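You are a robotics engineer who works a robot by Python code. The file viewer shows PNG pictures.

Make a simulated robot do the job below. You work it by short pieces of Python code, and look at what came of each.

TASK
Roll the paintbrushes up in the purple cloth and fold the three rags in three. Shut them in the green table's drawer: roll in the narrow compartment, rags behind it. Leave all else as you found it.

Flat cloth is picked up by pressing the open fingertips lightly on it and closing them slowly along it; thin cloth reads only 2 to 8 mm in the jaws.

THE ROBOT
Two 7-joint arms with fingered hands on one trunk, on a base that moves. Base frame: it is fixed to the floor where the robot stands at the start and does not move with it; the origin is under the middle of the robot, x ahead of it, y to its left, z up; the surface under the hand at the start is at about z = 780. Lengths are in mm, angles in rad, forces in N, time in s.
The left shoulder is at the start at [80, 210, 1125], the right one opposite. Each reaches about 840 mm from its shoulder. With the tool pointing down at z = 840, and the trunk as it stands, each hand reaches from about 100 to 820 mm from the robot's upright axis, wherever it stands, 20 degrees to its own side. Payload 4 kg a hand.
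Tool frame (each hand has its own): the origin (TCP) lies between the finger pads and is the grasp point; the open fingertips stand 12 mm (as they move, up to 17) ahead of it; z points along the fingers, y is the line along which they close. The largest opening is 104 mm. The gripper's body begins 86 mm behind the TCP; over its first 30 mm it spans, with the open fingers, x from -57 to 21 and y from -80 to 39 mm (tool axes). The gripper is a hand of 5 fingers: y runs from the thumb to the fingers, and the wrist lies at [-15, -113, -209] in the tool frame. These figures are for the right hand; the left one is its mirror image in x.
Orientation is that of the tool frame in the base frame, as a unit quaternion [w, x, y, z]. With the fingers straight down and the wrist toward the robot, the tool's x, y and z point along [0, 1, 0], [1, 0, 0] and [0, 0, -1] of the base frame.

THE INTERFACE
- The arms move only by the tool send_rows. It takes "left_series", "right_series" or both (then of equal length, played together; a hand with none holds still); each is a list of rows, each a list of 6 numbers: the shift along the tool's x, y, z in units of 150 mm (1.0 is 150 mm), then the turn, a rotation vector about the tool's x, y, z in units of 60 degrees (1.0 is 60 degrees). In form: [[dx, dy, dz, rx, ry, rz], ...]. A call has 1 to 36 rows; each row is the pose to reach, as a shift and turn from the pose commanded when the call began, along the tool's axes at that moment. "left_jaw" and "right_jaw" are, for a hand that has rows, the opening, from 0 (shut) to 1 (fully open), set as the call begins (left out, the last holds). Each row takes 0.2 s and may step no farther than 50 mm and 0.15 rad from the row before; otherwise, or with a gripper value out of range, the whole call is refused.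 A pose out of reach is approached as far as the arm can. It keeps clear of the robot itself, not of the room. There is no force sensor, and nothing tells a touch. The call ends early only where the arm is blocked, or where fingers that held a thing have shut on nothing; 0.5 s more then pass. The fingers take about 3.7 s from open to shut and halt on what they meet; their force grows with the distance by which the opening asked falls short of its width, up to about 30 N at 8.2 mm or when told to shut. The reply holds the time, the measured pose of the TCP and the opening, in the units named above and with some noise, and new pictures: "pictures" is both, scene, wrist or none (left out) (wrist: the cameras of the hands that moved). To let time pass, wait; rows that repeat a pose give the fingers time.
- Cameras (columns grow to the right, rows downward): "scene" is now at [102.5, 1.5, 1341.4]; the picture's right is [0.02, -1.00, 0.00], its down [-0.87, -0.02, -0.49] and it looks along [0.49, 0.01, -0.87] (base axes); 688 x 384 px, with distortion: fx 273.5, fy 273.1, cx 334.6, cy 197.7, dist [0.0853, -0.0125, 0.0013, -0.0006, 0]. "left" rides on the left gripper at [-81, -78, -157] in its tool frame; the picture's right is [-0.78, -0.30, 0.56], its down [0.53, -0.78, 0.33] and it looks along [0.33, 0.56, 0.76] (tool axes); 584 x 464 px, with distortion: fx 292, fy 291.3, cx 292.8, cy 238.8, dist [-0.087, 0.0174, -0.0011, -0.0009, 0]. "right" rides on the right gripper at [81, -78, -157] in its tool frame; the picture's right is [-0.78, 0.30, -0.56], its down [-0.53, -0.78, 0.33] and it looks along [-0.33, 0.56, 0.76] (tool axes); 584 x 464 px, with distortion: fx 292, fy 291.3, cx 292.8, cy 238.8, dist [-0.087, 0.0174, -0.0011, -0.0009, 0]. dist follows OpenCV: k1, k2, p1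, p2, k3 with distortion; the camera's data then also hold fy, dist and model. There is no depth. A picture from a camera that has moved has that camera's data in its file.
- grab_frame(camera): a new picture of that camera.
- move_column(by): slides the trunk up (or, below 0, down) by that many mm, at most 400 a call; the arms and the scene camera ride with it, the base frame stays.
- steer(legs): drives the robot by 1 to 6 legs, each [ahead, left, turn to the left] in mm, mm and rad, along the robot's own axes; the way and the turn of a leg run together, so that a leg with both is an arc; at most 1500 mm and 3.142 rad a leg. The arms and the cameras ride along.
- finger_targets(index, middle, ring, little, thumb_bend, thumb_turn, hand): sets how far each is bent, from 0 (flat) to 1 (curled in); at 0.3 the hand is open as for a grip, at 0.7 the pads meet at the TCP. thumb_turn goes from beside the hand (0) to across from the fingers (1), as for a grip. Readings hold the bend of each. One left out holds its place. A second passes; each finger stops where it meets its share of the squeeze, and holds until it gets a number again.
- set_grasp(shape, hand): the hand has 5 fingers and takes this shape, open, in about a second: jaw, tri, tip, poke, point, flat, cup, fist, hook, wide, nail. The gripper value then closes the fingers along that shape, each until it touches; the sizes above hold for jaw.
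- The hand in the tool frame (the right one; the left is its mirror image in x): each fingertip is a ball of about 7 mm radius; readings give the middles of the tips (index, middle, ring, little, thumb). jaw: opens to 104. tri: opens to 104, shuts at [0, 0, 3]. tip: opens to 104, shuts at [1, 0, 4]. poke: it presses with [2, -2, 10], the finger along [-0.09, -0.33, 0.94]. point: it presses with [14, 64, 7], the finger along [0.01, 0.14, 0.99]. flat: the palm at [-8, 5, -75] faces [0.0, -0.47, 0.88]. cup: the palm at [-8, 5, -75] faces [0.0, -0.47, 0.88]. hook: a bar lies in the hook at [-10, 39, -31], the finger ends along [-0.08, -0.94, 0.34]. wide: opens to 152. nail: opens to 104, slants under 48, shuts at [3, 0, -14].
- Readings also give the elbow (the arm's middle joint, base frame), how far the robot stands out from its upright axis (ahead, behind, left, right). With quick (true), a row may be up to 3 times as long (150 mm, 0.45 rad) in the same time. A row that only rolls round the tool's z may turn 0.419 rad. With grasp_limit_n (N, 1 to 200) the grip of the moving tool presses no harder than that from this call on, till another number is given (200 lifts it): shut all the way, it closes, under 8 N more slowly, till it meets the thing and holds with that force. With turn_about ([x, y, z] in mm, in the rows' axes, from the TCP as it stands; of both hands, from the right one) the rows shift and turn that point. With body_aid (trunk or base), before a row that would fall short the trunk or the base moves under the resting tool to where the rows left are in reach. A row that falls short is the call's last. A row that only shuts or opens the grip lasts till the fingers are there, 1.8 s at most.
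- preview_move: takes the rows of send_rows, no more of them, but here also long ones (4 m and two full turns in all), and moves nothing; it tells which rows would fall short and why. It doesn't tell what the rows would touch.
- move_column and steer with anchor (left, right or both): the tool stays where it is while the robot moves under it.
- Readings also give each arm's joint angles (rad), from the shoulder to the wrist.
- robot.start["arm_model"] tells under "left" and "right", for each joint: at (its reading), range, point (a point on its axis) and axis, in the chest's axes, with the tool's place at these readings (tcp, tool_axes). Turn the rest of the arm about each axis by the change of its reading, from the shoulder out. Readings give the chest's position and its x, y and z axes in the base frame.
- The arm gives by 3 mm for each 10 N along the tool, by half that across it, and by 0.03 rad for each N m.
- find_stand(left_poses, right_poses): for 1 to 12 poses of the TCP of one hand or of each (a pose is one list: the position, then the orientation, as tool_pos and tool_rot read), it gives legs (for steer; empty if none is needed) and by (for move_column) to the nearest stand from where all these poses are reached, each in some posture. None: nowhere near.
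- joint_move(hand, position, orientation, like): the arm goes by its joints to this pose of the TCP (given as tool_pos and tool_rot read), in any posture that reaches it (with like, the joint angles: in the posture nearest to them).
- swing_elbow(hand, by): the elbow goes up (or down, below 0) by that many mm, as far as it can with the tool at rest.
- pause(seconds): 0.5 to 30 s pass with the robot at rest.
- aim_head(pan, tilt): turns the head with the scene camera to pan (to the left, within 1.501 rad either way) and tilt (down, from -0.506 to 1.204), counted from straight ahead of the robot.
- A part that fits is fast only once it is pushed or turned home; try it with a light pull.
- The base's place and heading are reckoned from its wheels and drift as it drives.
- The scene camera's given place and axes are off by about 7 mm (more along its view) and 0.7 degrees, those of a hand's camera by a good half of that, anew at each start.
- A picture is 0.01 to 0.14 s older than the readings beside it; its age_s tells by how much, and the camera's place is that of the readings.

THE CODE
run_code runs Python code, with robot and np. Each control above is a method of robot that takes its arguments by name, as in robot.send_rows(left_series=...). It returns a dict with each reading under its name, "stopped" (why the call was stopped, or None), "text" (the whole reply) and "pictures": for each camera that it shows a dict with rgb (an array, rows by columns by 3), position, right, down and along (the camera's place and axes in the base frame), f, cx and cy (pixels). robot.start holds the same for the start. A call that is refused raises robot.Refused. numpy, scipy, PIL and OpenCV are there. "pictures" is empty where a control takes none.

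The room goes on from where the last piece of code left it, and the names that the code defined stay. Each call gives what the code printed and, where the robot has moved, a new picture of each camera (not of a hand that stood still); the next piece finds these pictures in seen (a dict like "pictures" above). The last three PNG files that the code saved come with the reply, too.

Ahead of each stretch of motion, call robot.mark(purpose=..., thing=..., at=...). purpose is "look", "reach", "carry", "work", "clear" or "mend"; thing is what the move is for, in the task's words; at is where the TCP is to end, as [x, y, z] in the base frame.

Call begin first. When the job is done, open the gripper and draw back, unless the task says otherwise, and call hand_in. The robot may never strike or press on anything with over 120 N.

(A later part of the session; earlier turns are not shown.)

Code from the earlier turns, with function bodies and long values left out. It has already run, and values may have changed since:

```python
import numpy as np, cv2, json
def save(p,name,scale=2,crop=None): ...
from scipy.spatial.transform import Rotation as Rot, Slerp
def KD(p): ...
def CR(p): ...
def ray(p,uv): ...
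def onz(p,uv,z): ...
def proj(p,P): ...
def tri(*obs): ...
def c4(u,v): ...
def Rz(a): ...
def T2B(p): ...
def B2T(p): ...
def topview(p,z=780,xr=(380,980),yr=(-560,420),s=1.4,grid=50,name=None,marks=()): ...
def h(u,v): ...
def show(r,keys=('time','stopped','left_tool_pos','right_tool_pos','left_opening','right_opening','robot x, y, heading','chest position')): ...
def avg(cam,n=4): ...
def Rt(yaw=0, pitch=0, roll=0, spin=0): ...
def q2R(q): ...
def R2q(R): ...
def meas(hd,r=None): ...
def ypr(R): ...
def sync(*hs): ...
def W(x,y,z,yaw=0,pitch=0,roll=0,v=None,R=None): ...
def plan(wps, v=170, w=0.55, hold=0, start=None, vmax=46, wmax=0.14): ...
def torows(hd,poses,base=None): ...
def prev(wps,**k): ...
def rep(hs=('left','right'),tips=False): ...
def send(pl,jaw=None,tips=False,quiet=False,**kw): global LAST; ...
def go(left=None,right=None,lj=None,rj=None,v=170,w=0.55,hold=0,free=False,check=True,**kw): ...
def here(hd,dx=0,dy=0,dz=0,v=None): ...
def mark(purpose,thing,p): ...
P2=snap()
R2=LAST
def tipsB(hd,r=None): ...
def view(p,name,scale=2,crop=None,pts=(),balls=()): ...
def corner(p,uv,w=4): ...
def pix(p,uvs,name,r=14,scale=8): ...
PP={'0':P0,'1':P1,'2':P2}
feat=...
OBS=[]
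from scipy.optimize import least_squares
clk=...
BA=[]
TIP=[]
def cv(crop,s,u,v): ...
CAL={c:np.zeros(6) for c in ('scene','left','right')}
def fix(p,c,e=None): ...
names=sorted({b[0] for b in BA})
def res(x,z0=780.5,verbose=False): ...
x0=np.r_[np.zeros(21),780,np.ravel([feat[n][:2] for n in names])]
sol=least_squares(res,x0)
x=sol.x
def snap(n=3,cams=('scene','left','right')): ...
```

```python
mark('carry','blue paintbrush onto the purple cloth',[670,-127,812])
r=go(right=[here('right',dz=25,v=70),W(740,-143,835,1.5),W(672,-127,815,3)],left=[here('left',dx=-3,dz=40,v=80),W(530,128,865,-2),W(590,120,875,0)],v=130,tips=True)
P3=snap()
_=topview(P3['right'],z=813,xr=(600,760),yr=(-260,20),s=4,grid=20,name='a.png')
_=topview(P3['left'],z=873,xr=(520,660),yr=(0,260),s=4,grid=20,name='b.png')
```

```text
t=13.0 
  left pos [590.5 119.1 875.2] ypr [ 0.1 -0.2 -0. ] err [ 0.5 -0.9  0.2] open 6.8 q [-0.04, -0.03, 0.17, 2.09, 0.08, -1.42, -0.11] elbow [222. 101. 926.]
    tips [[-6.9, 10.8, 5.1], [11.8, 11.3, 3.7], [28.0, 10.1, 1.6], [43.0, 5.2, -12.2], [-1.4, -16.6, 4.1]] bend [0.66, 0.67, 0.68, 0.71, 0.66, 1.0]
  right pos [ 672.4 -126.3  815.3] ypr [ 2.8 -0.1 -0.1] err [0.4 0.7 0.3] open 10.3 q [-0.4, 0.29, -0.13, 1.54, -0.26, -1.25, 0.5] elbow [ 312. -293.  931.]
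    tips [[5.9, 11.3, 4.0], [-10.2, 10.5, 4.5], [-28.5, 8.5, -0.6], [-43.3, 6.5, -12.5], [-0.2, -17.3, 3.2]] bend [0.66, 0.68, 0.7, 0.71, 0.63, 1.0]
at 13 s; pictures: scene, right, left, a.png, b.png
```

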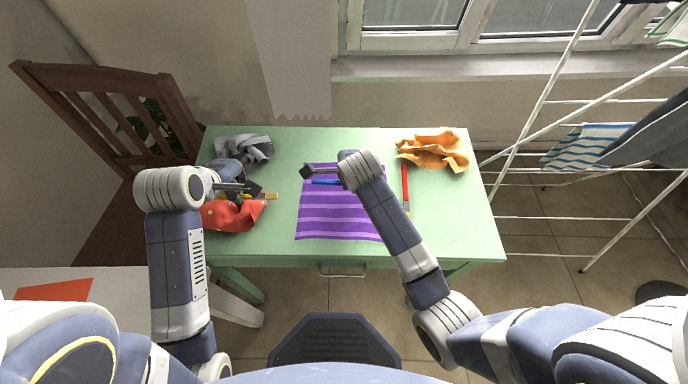

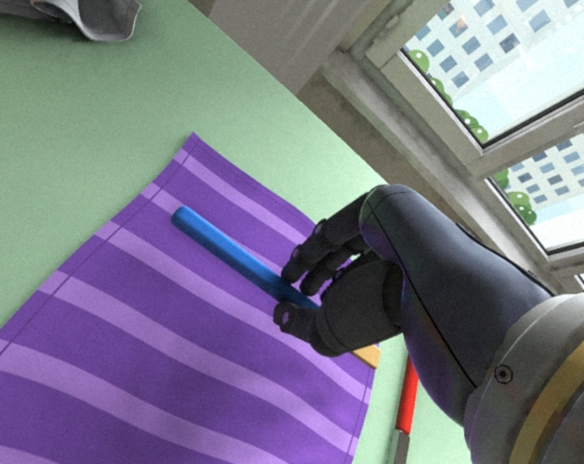

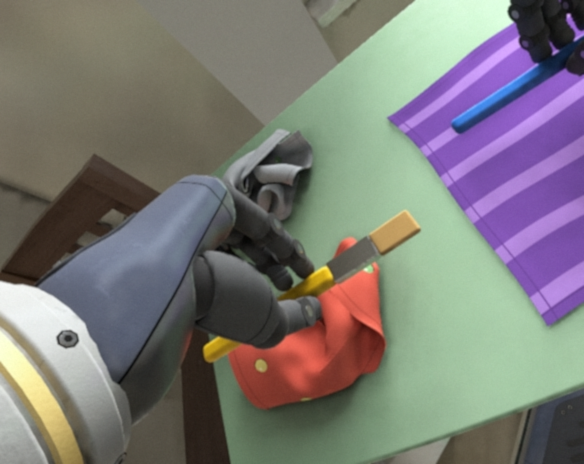

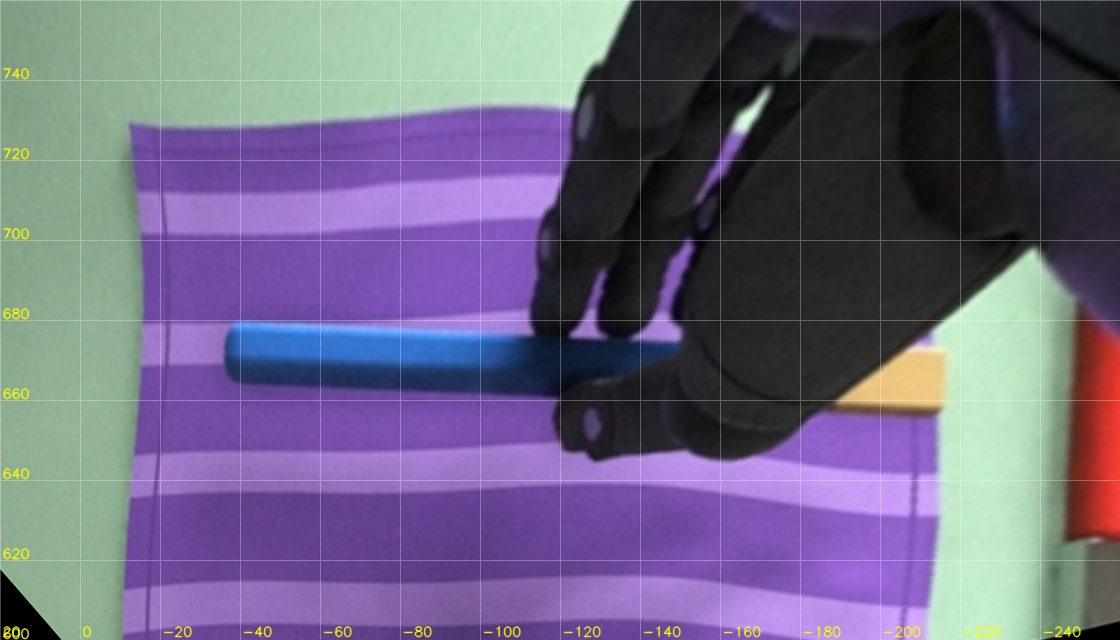

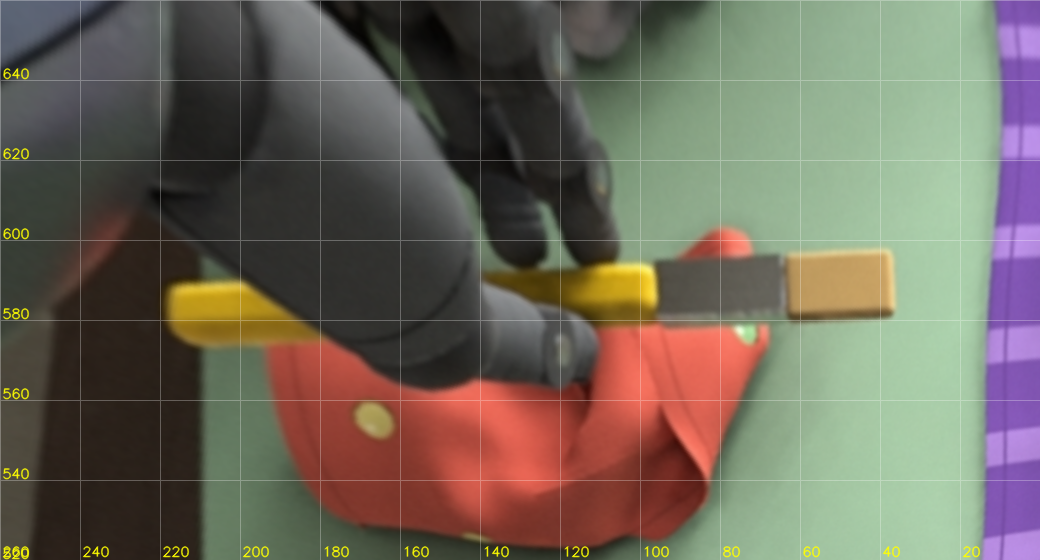

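```python
sync()
r=go(right=[W(671,-125,794,5.3)],v=40,hold=1,quiet=True)
mark('clear','blue paintbrush',[671,-125,835])
r=go(right=[here('right')],rj=28,hold=1,tips=True)
mark('reach','red paintbrush',[663,-292,818])
r=go(right=[here('right',dz=28,v=90),W(668,-215,850,-45),W(663,-292,820,-89)],v=150,w=0.66,tips=True,free=True)
P4=snap(cams=('right','scene'))
_=topview(P4['right'],z=790,xr=(540,800),yr=(-380,-20),s=3,grid=20,name='a.png')
```

```text
t=15.5 
  right pos [ 671.  -125.   793.7] ypr [5.4 0.3 0.1] err [-0.  -0.  -0.3] open 27.7 q [-0.39, 0.26, -0.13, 1.49, -0.24, -1.17, 0.46] elbow [ 306. -296.  930.]
    tips [[6.0, 19.7, 3.7], [-11.0, 21.2, 4.0], [-27.6, 22.6, 0.1], [-42.8, 24.4, -12.6], [-0.5, -21.7, 3.5]] bend [0.6, 0.6, 0.6, 0.59, 0.6, 1.0]
t=18.9 
  right pos [ 663.2 -292.4  819.8] ypr [-89.1   0.3  -0.3] err [ 0.2 -0.4 -0.2] open 28.1 q [-0.4, 0.5, 0.11, 1.26, -0.71, -1.9, 1.67] elbow [ 367. -264.  953.]
    tips [[6.0, 19.7, 3.7], [-11.0, 21.2, 4.0], [-27.6, 22.6, 0.1], [-42.8, 24.4, -12.6], [-0.5, -21.7, 3.5]] bend [0.6, 0.6, 0.6, 0.59, 0.6, 1.0]
at 19 s; pictures: scene, right, a.png
```

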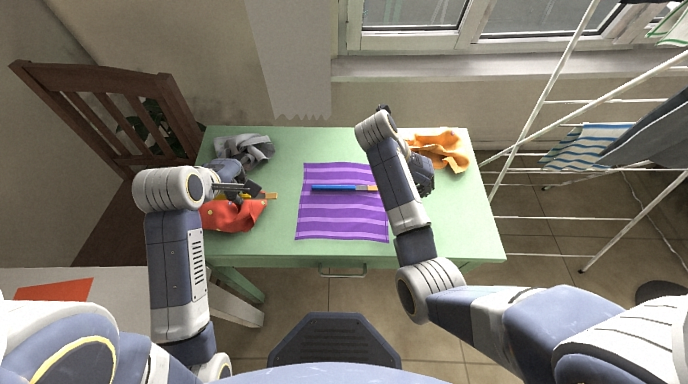

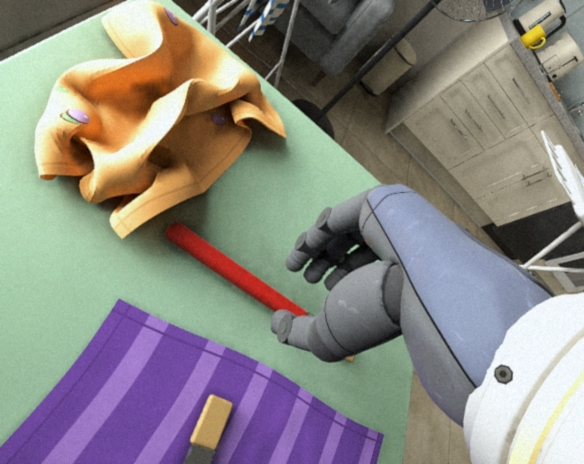

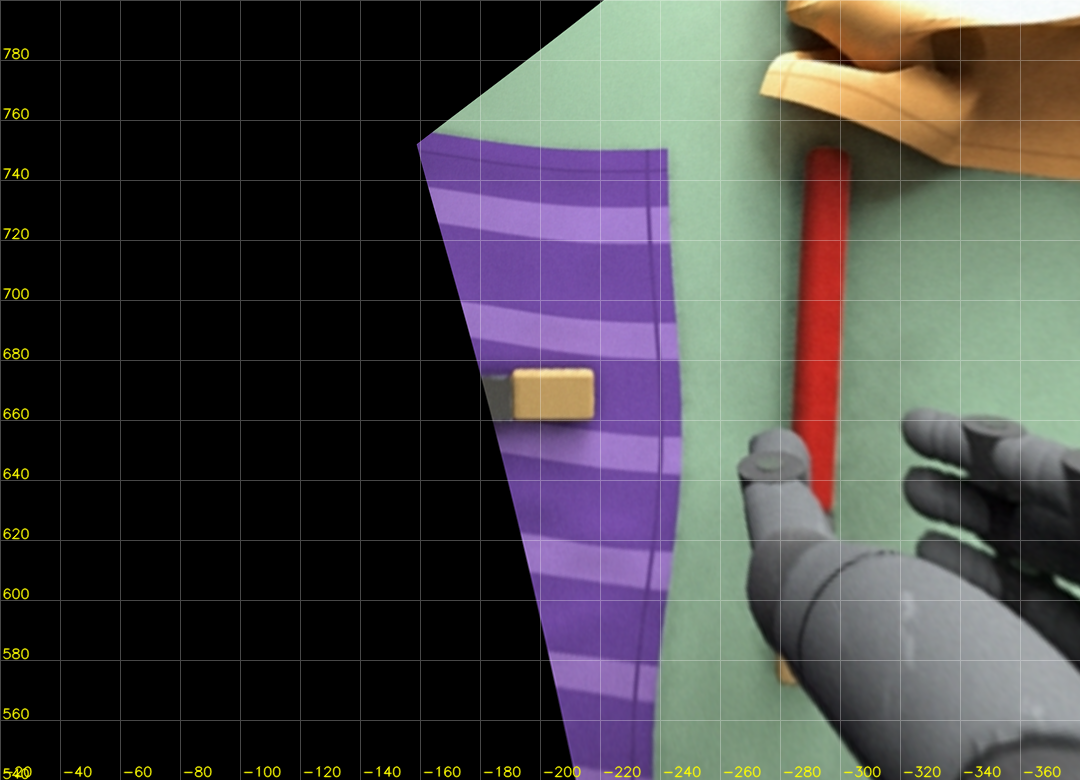

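```python
r=go(right=[W(661,-293.5,805,-89),W(661,-293.5,792,-89,v=35)],v=60,hold=1,quiet=True)
r=go(right=[here('right')],rj=0,hold=4,tips=True,grasp_limit_n=10)
mark('carry','red paintbrush onto the purple cloth',[655,-125,807])
r=go(right=[W(652,-292,820,-89,v=70),W(645,-235,845,-50),W(650,-150,835,-5),W(654,-125,818,5,v=80)],v=150,w=0.66,tips=True,free=True)
P5=snap(cams=('right','scene','left'))
_=topview(P5['right'],z=816,xr=(600,760),yr=(-260,20),s=4,grid=20,name='a.png')
_=topview(P5['right'],z=792,xr=(600,760),yr=(-260,20),s=4,grid=20,name='b.png')
```

```text
t=22.2 
  right pos [ 660.8 -293.   792.4] ypr [-88.9  -0.2   0.1] err [-0.2  0.5  0.4] open 12.5 q [-0.41, 0.47, 0.12, 1.21, -0.7, -1.83, 1.73] elbow [ 359. -267.  949.]
    tips [[6.1, 15.0, 2.4], [-10.7, 12.0, 3.6], [-28.1, 9.8, -0.4], [-43.0, 10.4, -12.6], [1.0, -15.1, 2.9]] bend [0.65, 0.66, 0.68, 0.69, 0.65, 1.0]
t=25.8 
  right pos [ 654.5 -124.7  817.4] ypr [ 5.  -0.3 -0.2] err [ 0.5  0.3 -0.6] open 12.2 q [-0.42, 0.23, -0.12, 1.61, -0.26, -1.25, 0.47] elbow [ 298. -298.  928.]
    tips [[7.0, 13.6, 2.8], [-10.7, 12.0, 3.6], [-28.1, 9.8, -0.4], [-43.0, 10.4, -12.6], [-0.5, -13.7, 3.4]] bend [0.65, 0.66, 0.68, 0.69, 0.65, 1.0]
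at 26 s; pictures: scene, right, a.png, b.png
```

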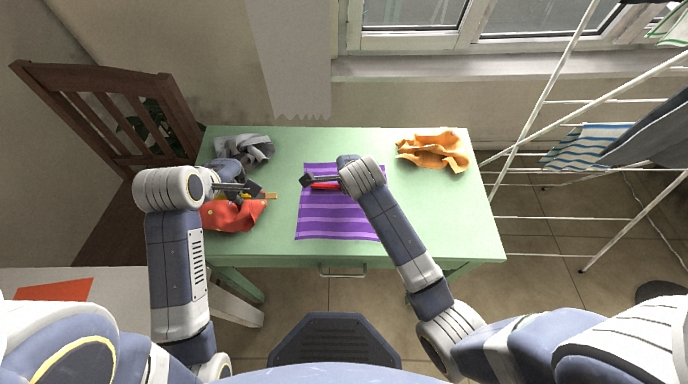

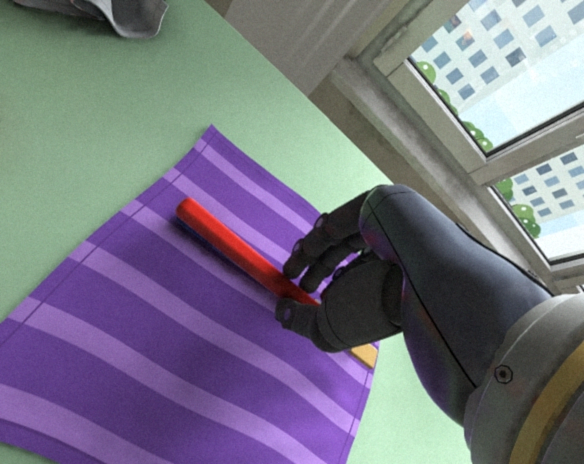

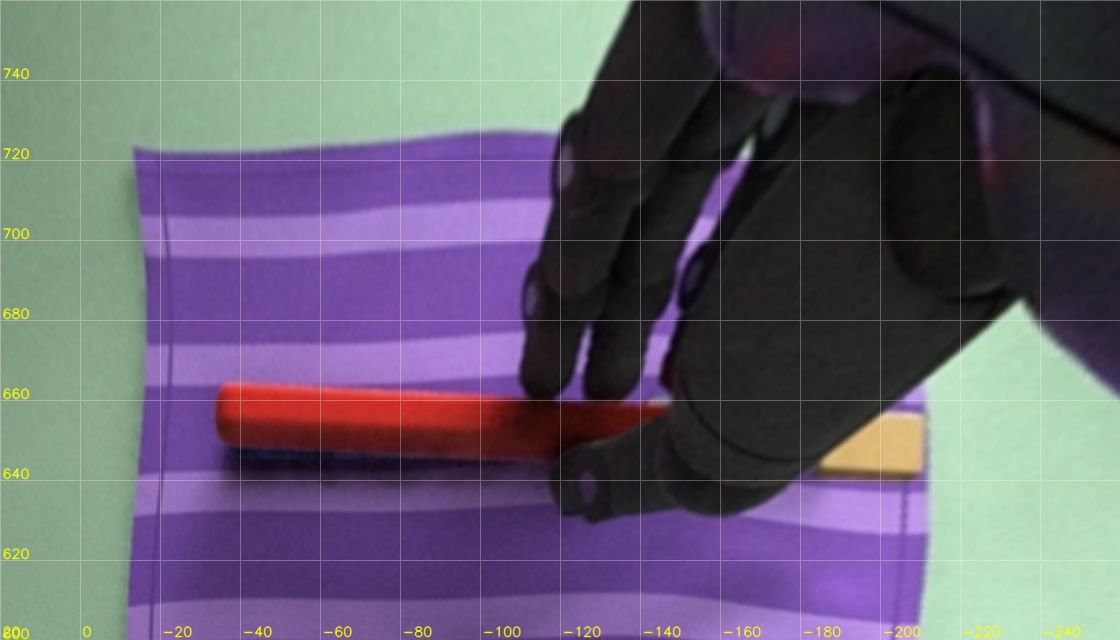

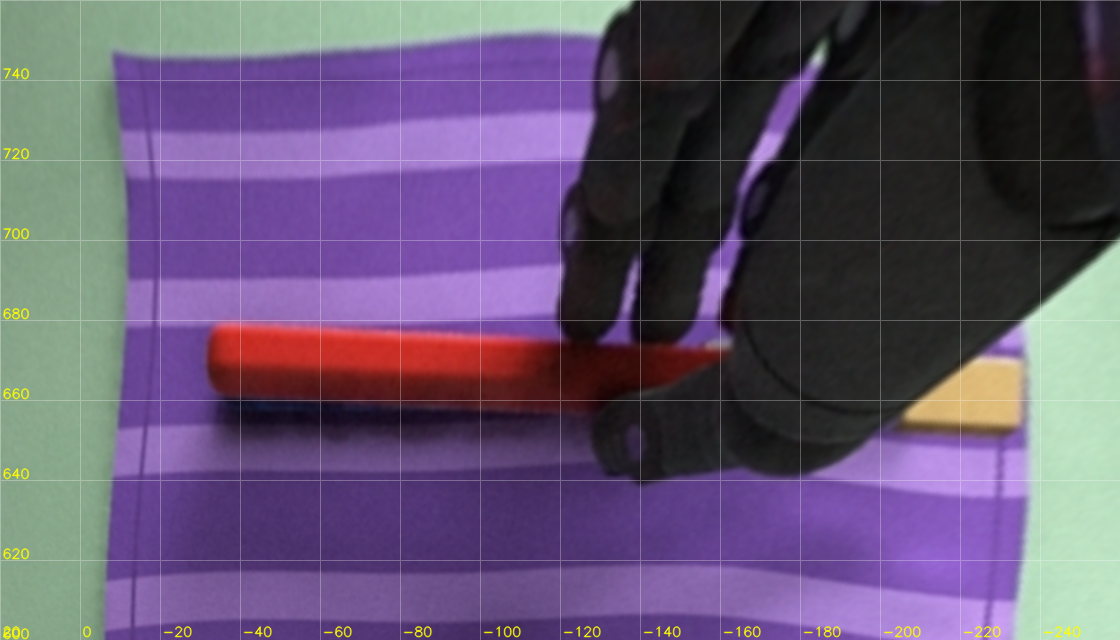

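```python
r=go(right=[W(652.3,-127,806.5,7.6)],v=30,hold=1,quiet=True)
mark('clear','red paintbrush',[690,-340,880])
r=go(right=[here('right')],rj=28,hold=1,quiet=True)
sync('left')
mark('carry','yellow paintbrush onto the other two',[664,-133,830])
r=go(right=[here('right',dz=25,v=90),W(660,-260,865,15),W(670,-370,880,20),W(675,-385,880,20)],left=[here('left'),W(605,80,872,-1),W(650,-70,850,-2),W(664,-133,835,-2,v=110)],v=170,free=True)
P6=snap()
_=topview(P6['right'],z=792,xr=(600,760),yr=(-260,20),s=4,grid=20,name='a.png')
_=topview(P6['left'],z=792,xr=(600,760),yr=(-260,20),s=4,grid=20,name='b.png')
```

```text
t=31.6 
  left pos [ 663.1 -133.8  834.8] ypr [-2.   0.2 -0.1] err [-0.9 -0.8 -0.2] open 6.8 q [-0.49, 0.37, -0.19, 1.5, -0.31, -1.34, 0.63] elbow [331.  65. 938.]
  right pos [ 675.1 -386.1  879.3] ypr [20.2  0.2  0.3] err [ 0.1 -1.1 -0.7] open 27.7 q [0.19, 0.36, 0.22, 1.69, 0.36, -1.55, -0.68] elbow [ 338. -329.  937.]
at 32 s; pictures: scene, right, left, a.png, b.png
```

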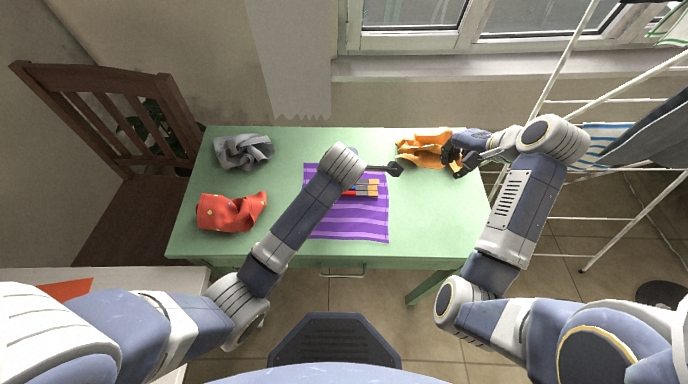

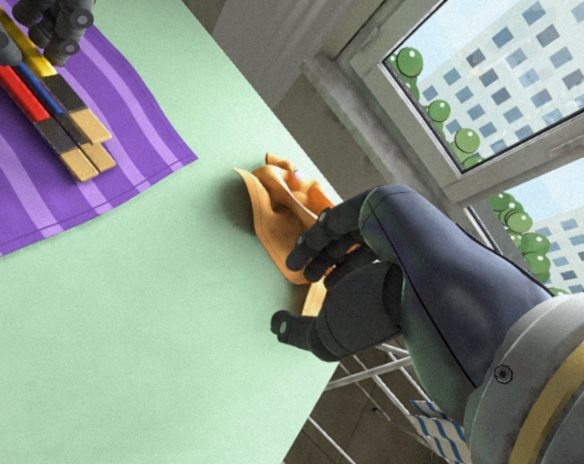

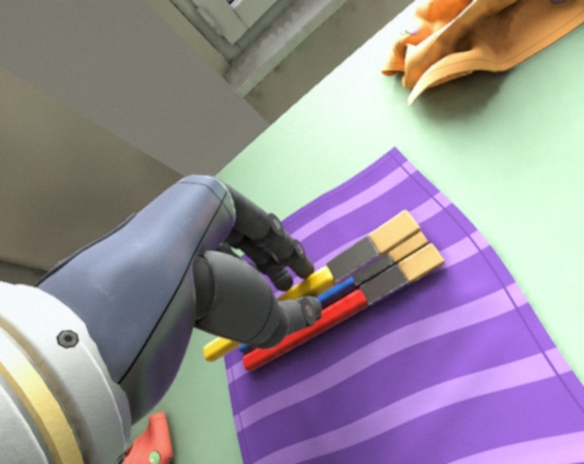

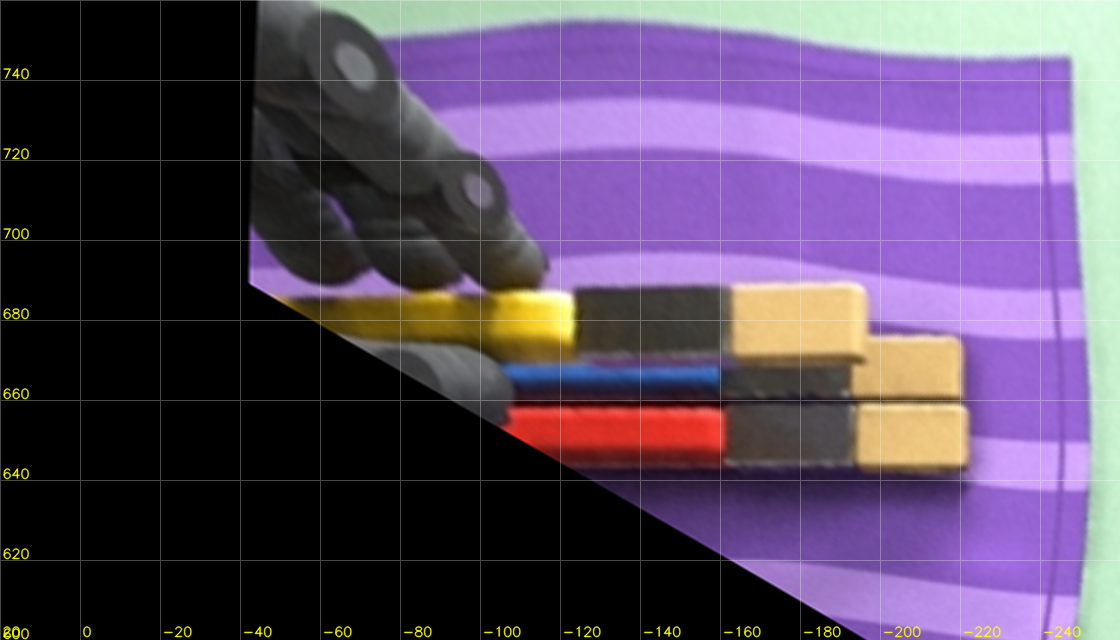

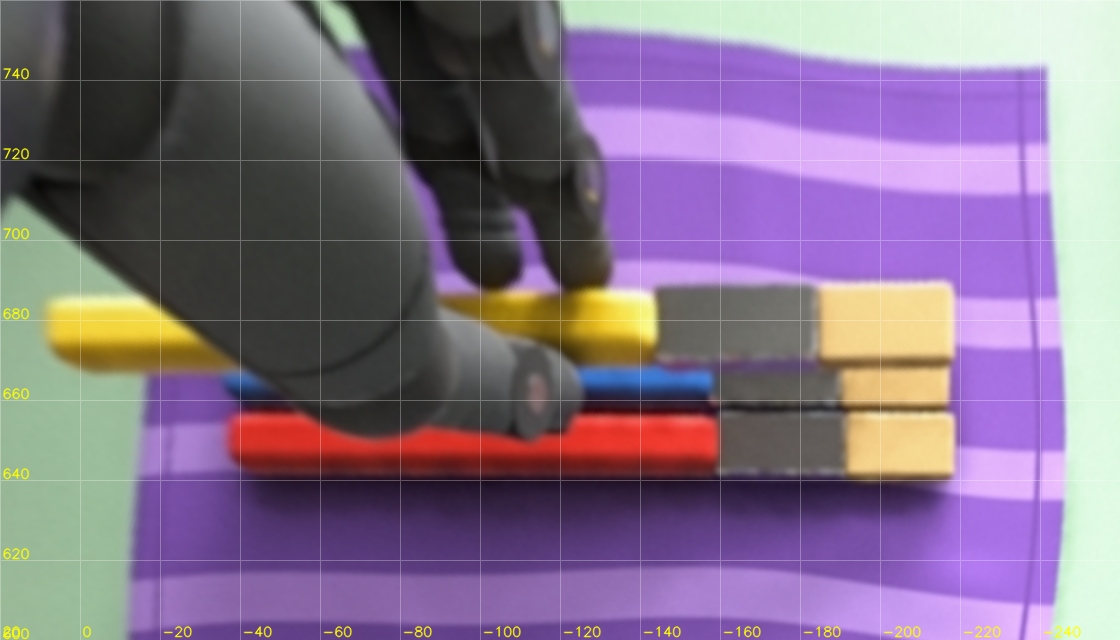

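```python
r=go(left=[W(662.8,-135,818,-2),W(662.8,-135,806.5,-2,v=25)],v=50,hold=1,tips=True)
mark('clear','yellow paintbrush',[663,-135,835])
r=go(left=[here('left')],lj=24,hold=1,quiet=True)
def WP(x,y,z,yaw=0,pitch=0,v=None,roll=0):
    return dict(p=np.array([x,y,z],float),R=Rot.from_euler('XY',[roll,pitch],degrees=True).as_matrix()@Rt(yaw),v=v)
wp={'left':[here('left',dz=25,v=90),WP(700,-70,838,-12),WP(727,-30,815,-15,v=90)],'right':[here('right',dy=15),WP(705,-290,860,18),WP(725,-220,815,15,v=90)]}
print(prev(wp)['text'])
```

```text
t=32.7 
  left pos [ 662.2 -133.8  805.9] ypr [-2.   0.2 -0.1] err [-0.6  1.2 -0.6] open 6.8 q [-0.49, 0.34, -0.19, 1.44, -0.32, -1.26, 0.66] elbow [323.  69. 935.]
    tips [[-6.9, 10.8, 5.1], [11.8, 11.3, 3.7], [28.0, 10.1, 1.6], [42.0, 5.0, -11.9], [-1.4, -16.6, 4.1]] bend [0.66, 0.67, 0.68, 0.71, 0.66, 1.0]
every row is in reach
left fingertips at the last pose, as now bent (base frame): [[723.0, 179.0, 811.0], [722.0, 196.0, 811.0], [723.0, 212.0, 815.0], [723.0, 228.0, 827.0], [684.0, 184.0, 812.0]]
right fingertips at the last pose, as now bent (base frame): [[772.0, 19.0, 811.0], [781.0, 4.0, 811.0], [790.0, -9.0, 815.0], [799.0, -21.0, 827.0], [738.0, -10.0, 812.0]]
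at 34 s; pictures: scene, left
```

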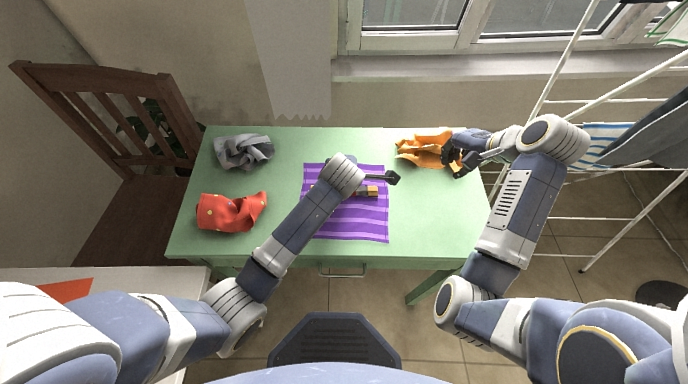

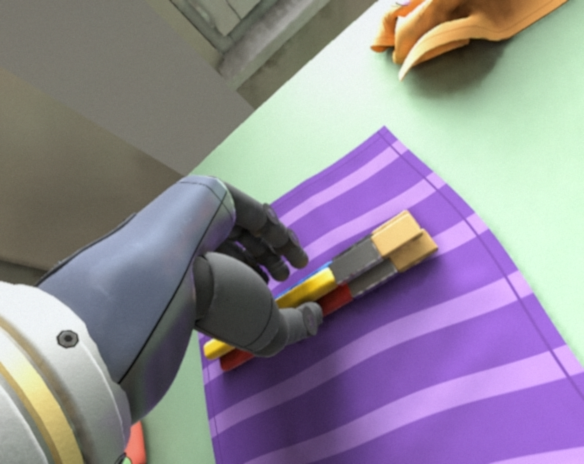

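```python
mark('reach','far edge of the purple cloth',[726,-218,805])
sync('right')
r=go(left=[here('left',dz=25,v=90),WP(700,-70,838,-12),WP(729,-32,808,-15,v=90)],right=[here('right',dy=15),WP(700,-290,860,18),WP(726,-218,808,15,v=90)],lj=26,rj=26,free=True,tips=True)
P7=snap()
_=topview(P7['right'],z=782,xr=(600,800),yr=(-300,40),s=3.5,grid=20,name='a.png')
_=topview(P7['left'],z=782,xr=(600,800),yr=(-300,40),s=3.5,grid=20,name='b.png')
```

```text
t=37.1 
  left pos [728.5 -31.6 807.6] ypr [-14.9  -0.2  -0. ] err [-0.5  0.4 -0.4] open 25.5 q [-0.19, 0.38, -0.08, 1.4, 0.03, -1.12, 0.0] elbow [340.  89. 938.]
    tips [[-7.1, 20.2, 4.5], [10.6, 20.4, 4.6], [26.9, 21.4, 0.1], [42.1, 21.5, -12.2], [0.1, -20.5, 3.9]] bend [0.6, 0.6, 0.6, 0.6, 0.6, 1.0]
  right pos [ 725.4 -217.7  807.5] ypr [14.8  0.3 -0.2] err [-0.6  0.3 -0.5] open 27.4 q [-0.17, 0.34, 0.03, 1.44, 0.06, -1.14, -0.12] elbow [ 332. -301.  936.]
    tips [[6.2, 21.8, 3.5], [-11.1, 19.4, 4.0], [-27.6, 21.0, -0.7], [-42.6, 22.5, -12.5], [-0.6, -20.9, 3.2]] bend [0.6, 0.6, 0.6, 0.6, 0.6, 1.0]
at 37 s; pictures: scene, right, left, a.png, b.png
```

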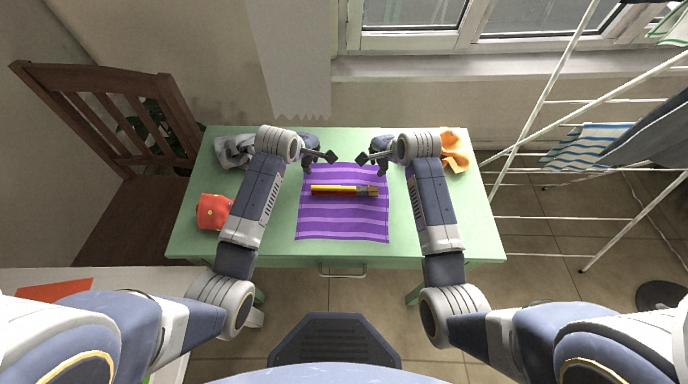

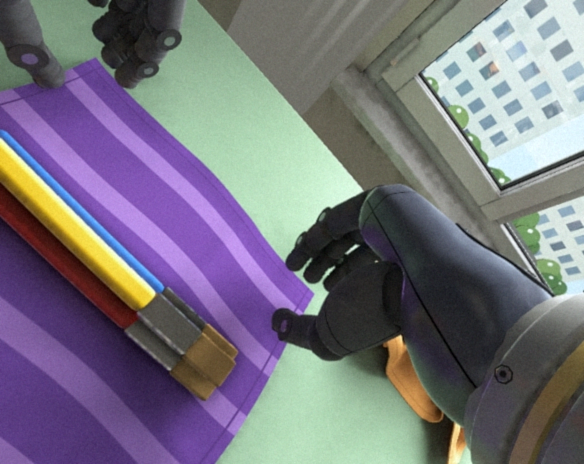

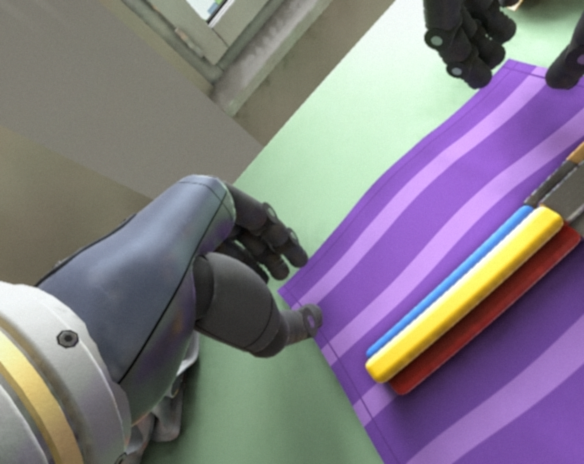

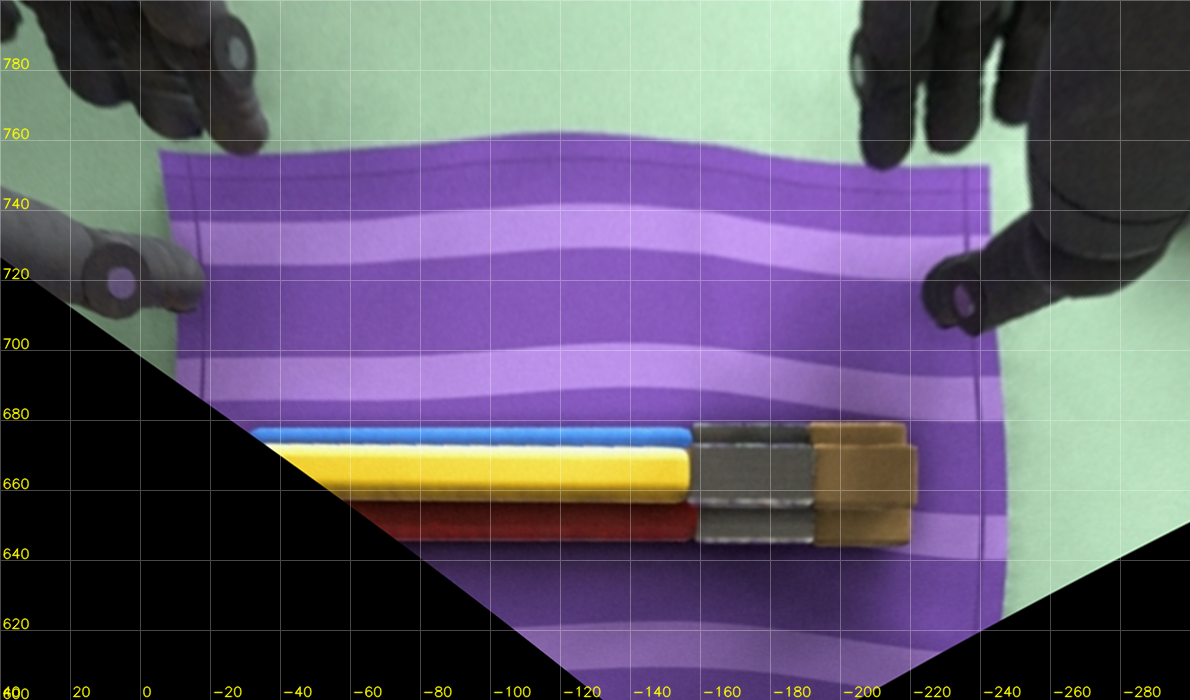

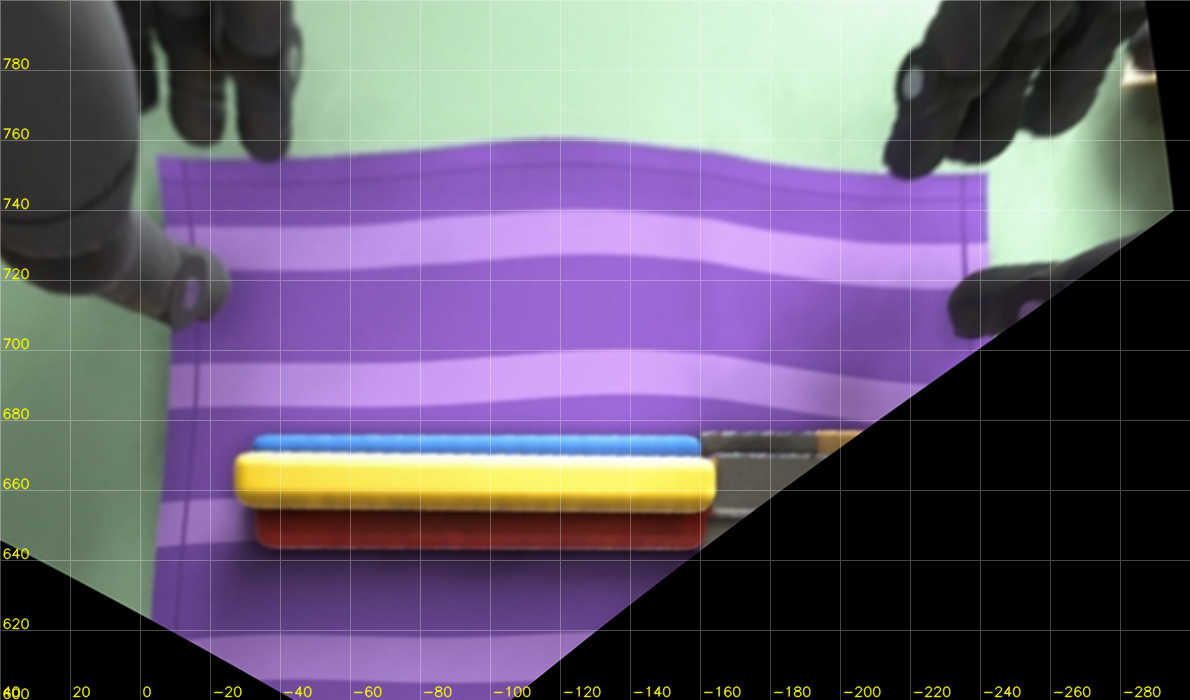

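```python
r=go(left=[WP(730,-25,798,-15),WP(730,-25,791,-15,v=20)],right=[WP(726,-224,798,15),WP(726,-224,791,15,v=20)],v=40,hold=1,tips=True)
r=go(left=[here('left',dx=-5,dy=1.3)],right=[here('right',dx=-5,dy=-1.3)],v=6,lj=0,rj=0,hold=2,tips=True,grasp_limit_n=15)
P8=snap()
view(P8['right'],'a.png',4,(180,200,420,420));view(P8['left'],'b.png',4,(180,200,420,420))
```

```text
t=38.2 
  left pos [730.  -24.8 791.6] ypr [-14.9  -0.2  -0. ] err [0.  0.2 0.6] open 25.5 q [-0.18, 0.36, -0.07, 1.36, 0.04, -1.07, -0.02] elbow [337.  89. 937.]
    tips [[-7.1, 20.2, 4.5], [10.6, 20.4, 4.6], [26.9, 21.4, 0.1], [42.1, 21.5, -12.2], [0.1, -20.5, 3.9]] bend [0.6, 0.6, 0.6, 0.6, 0.6, 1.0]
  right pos [ 726.9 -224.   792.6] ypr [14.8 -0.4  0.1] err [ 0.9 -0.   1.6] open 27.4 q [-0.16, 0.33, 0.04, 1.4, 0.09, -1.09, -0.15] elbow [ 328. -303.  935.]
    tips [[6.2, 21.8, 3.5], [-11.1, 19.4, 4.0], [-27.6, 21.0, -0.7], [-42.6, 22.5, -12.5], [-0.6, -20.9, 3.2]] bend [0.6, 0.6, 0.6, 0.6, 0.6, 1.0]
t=40.1 
  left pos [725.1 -24.  791.8] ypr [-15.1   0.2  -0.1] err [ 0.1 -0.3  0.8] open 0.0 q [-0.18, 0.35, -0.07, 1.37, 0.04, -1.08, -0.02] elbow [334.  90. 937.]
    tips [[-3.1, 3.7, 4.0], [10.9, 2.1, 4.5], [27.3, -0.5, -0.4], [43.4, 0.5, -12.4], [2.3, -7.6, 4.1]] bend [0.69, 0.71, 0.72, 0.72, 0.7, 1.0]
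  right pos [ 722.7 -224.6  793. ] ypr [14.8 -0.4  0.2] err [1.7 0.7 2. ] open 0.0 q [-0.15, 0.31, 0.04, 1.42, 0.09, -1.09, -0.16] elbow [ 323. -304.  933.]
    tips [[7.6, 4.3, 4.6], [-10.6, 6.5, 3.5], [-26.6, -0.1, 0.0], [-42.8, 1.0, -12.6], [0.9, -8.2, 4.2]] bend [0.69, 0.7, 0.72, 0.72, 0.7, 1.0]
at 40 s; pictures: scene, right, left, a.png, b.png
```

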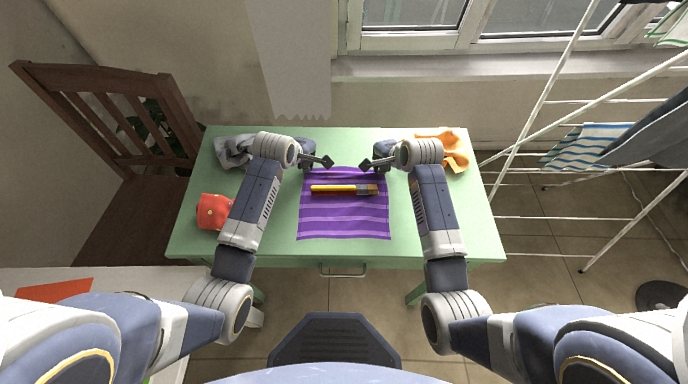

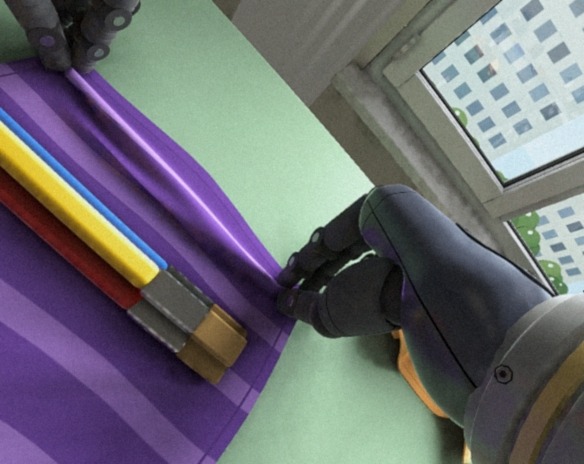

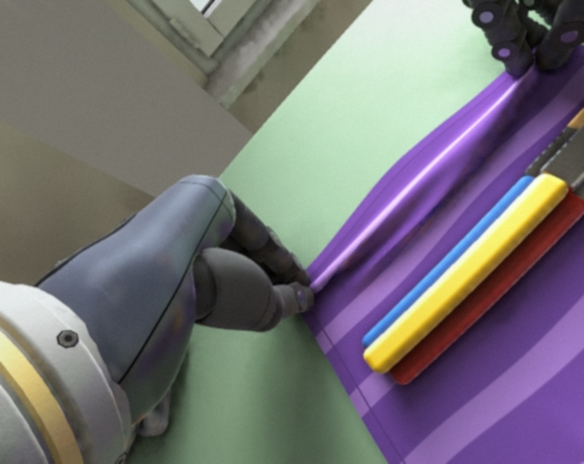

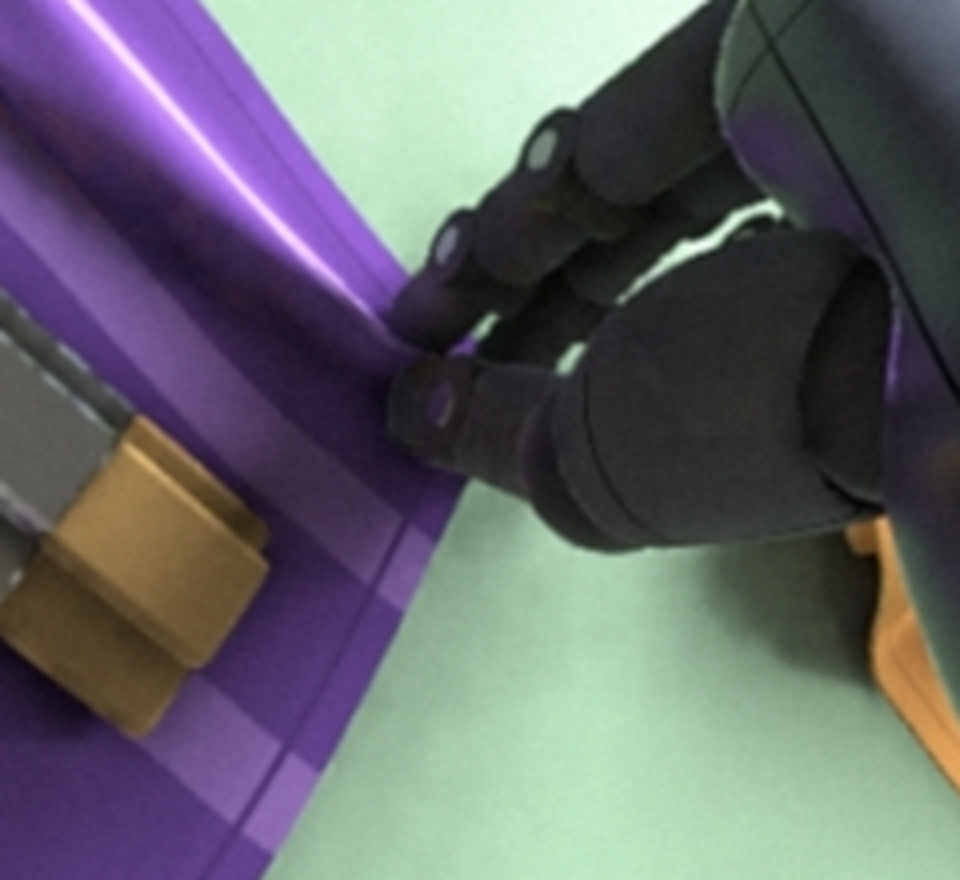

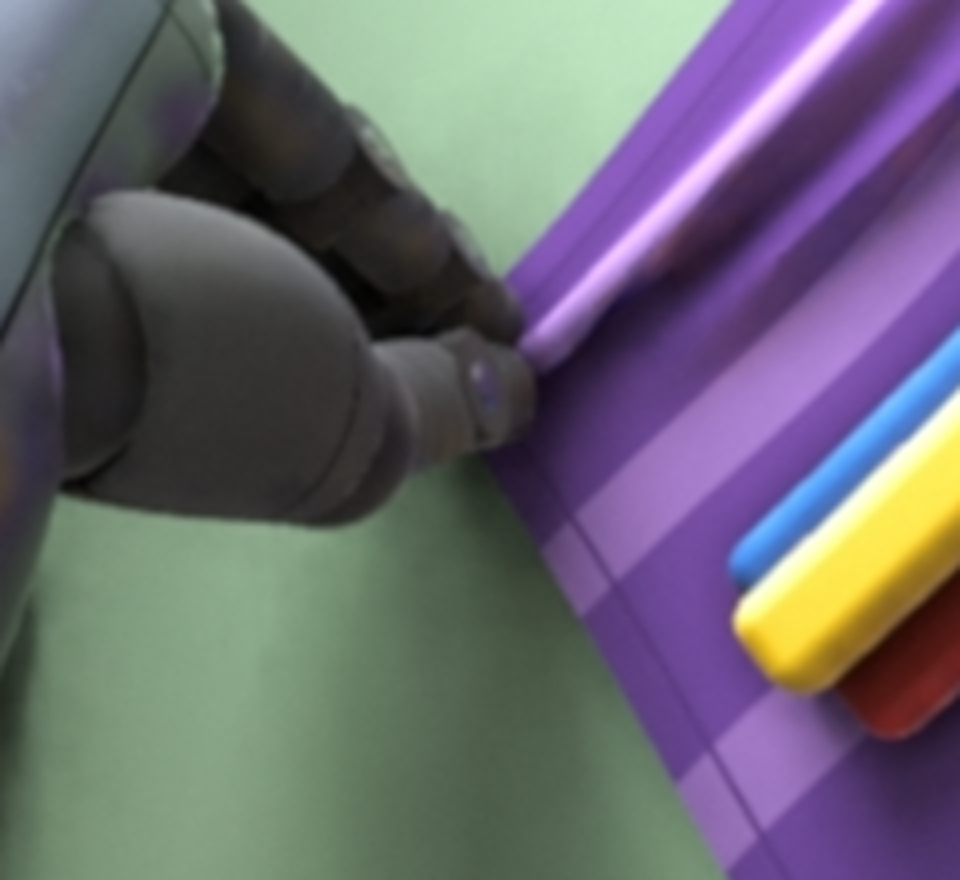

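```python
mark('work','purple cloth: edge over the paintbrushes',[655,-224,824])
def both(path,yl,yr,yawl=-15,yawr=15,dxl=0,dxr=0):
    return dict(left=[WP(x+dxl,yl,z,yawl,p) for x,z,p in path],right=[WP(x+dxr,yr,z,yawr,p) for x,z,p in path])
wp=both([(716,810,-3),(700,827,-10),(678,833,-20),(657,826,-30)],-24,-225,dxl=1,dxr=-1)
print(prev(wp)['text'].split('\n')[0])
r=go(**wp,v=45,tips=True)
P9=snap()
view(P9['right'],'a.png',2);view(P9['left'],'b.png',2);view(P9['scene'],'c.png',6,(260,130,430,270))
```

```text
every row is in reach
t=43.3 
  left pos [657.8 -23.8 827.1] ypr [-17.5 -28.9   8.3] err [-0.2  0.2  1.1] open 0.0 q [-0.21, -0.18, -0.14, 1.76, -0.38, -0.45, 0.25] elbow [178. 121. 933.]
    tips [[-1.8, 3.6, 4.3], [10.9, 2.1, 4.5], [27.3, -0.5, -0.4], [43.4, 0.5, -12.4], [2.3, -7.6, 4.1]] bend [0.69, 0.71, 0.72, 0.72, 0.7, 1.0]
  right pos [ 656.  -224.7  826.1] ypr [ 17.2 -29.2  -8.5] err [-0.   0.3  0.1] open 0.0 q [-0.18, -0.23, -0.04, 1.79, -0.12, -0.4, -0.02] elbow [ 165. -333.  937.]
    tips [[6.3, 7.3, 4.5], [-10.2, 6.5, 4.2], [-26.6, -0.1, 0.0], [-42.8, 1.0, -12.6], [1.2, -6.3, 4.5]] bend [0.68, 0.7, 0.72, 0.72, 0.7, 1.0]
at 48 s; pictures: scene, right, left, a.png, b.png, c.png
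```

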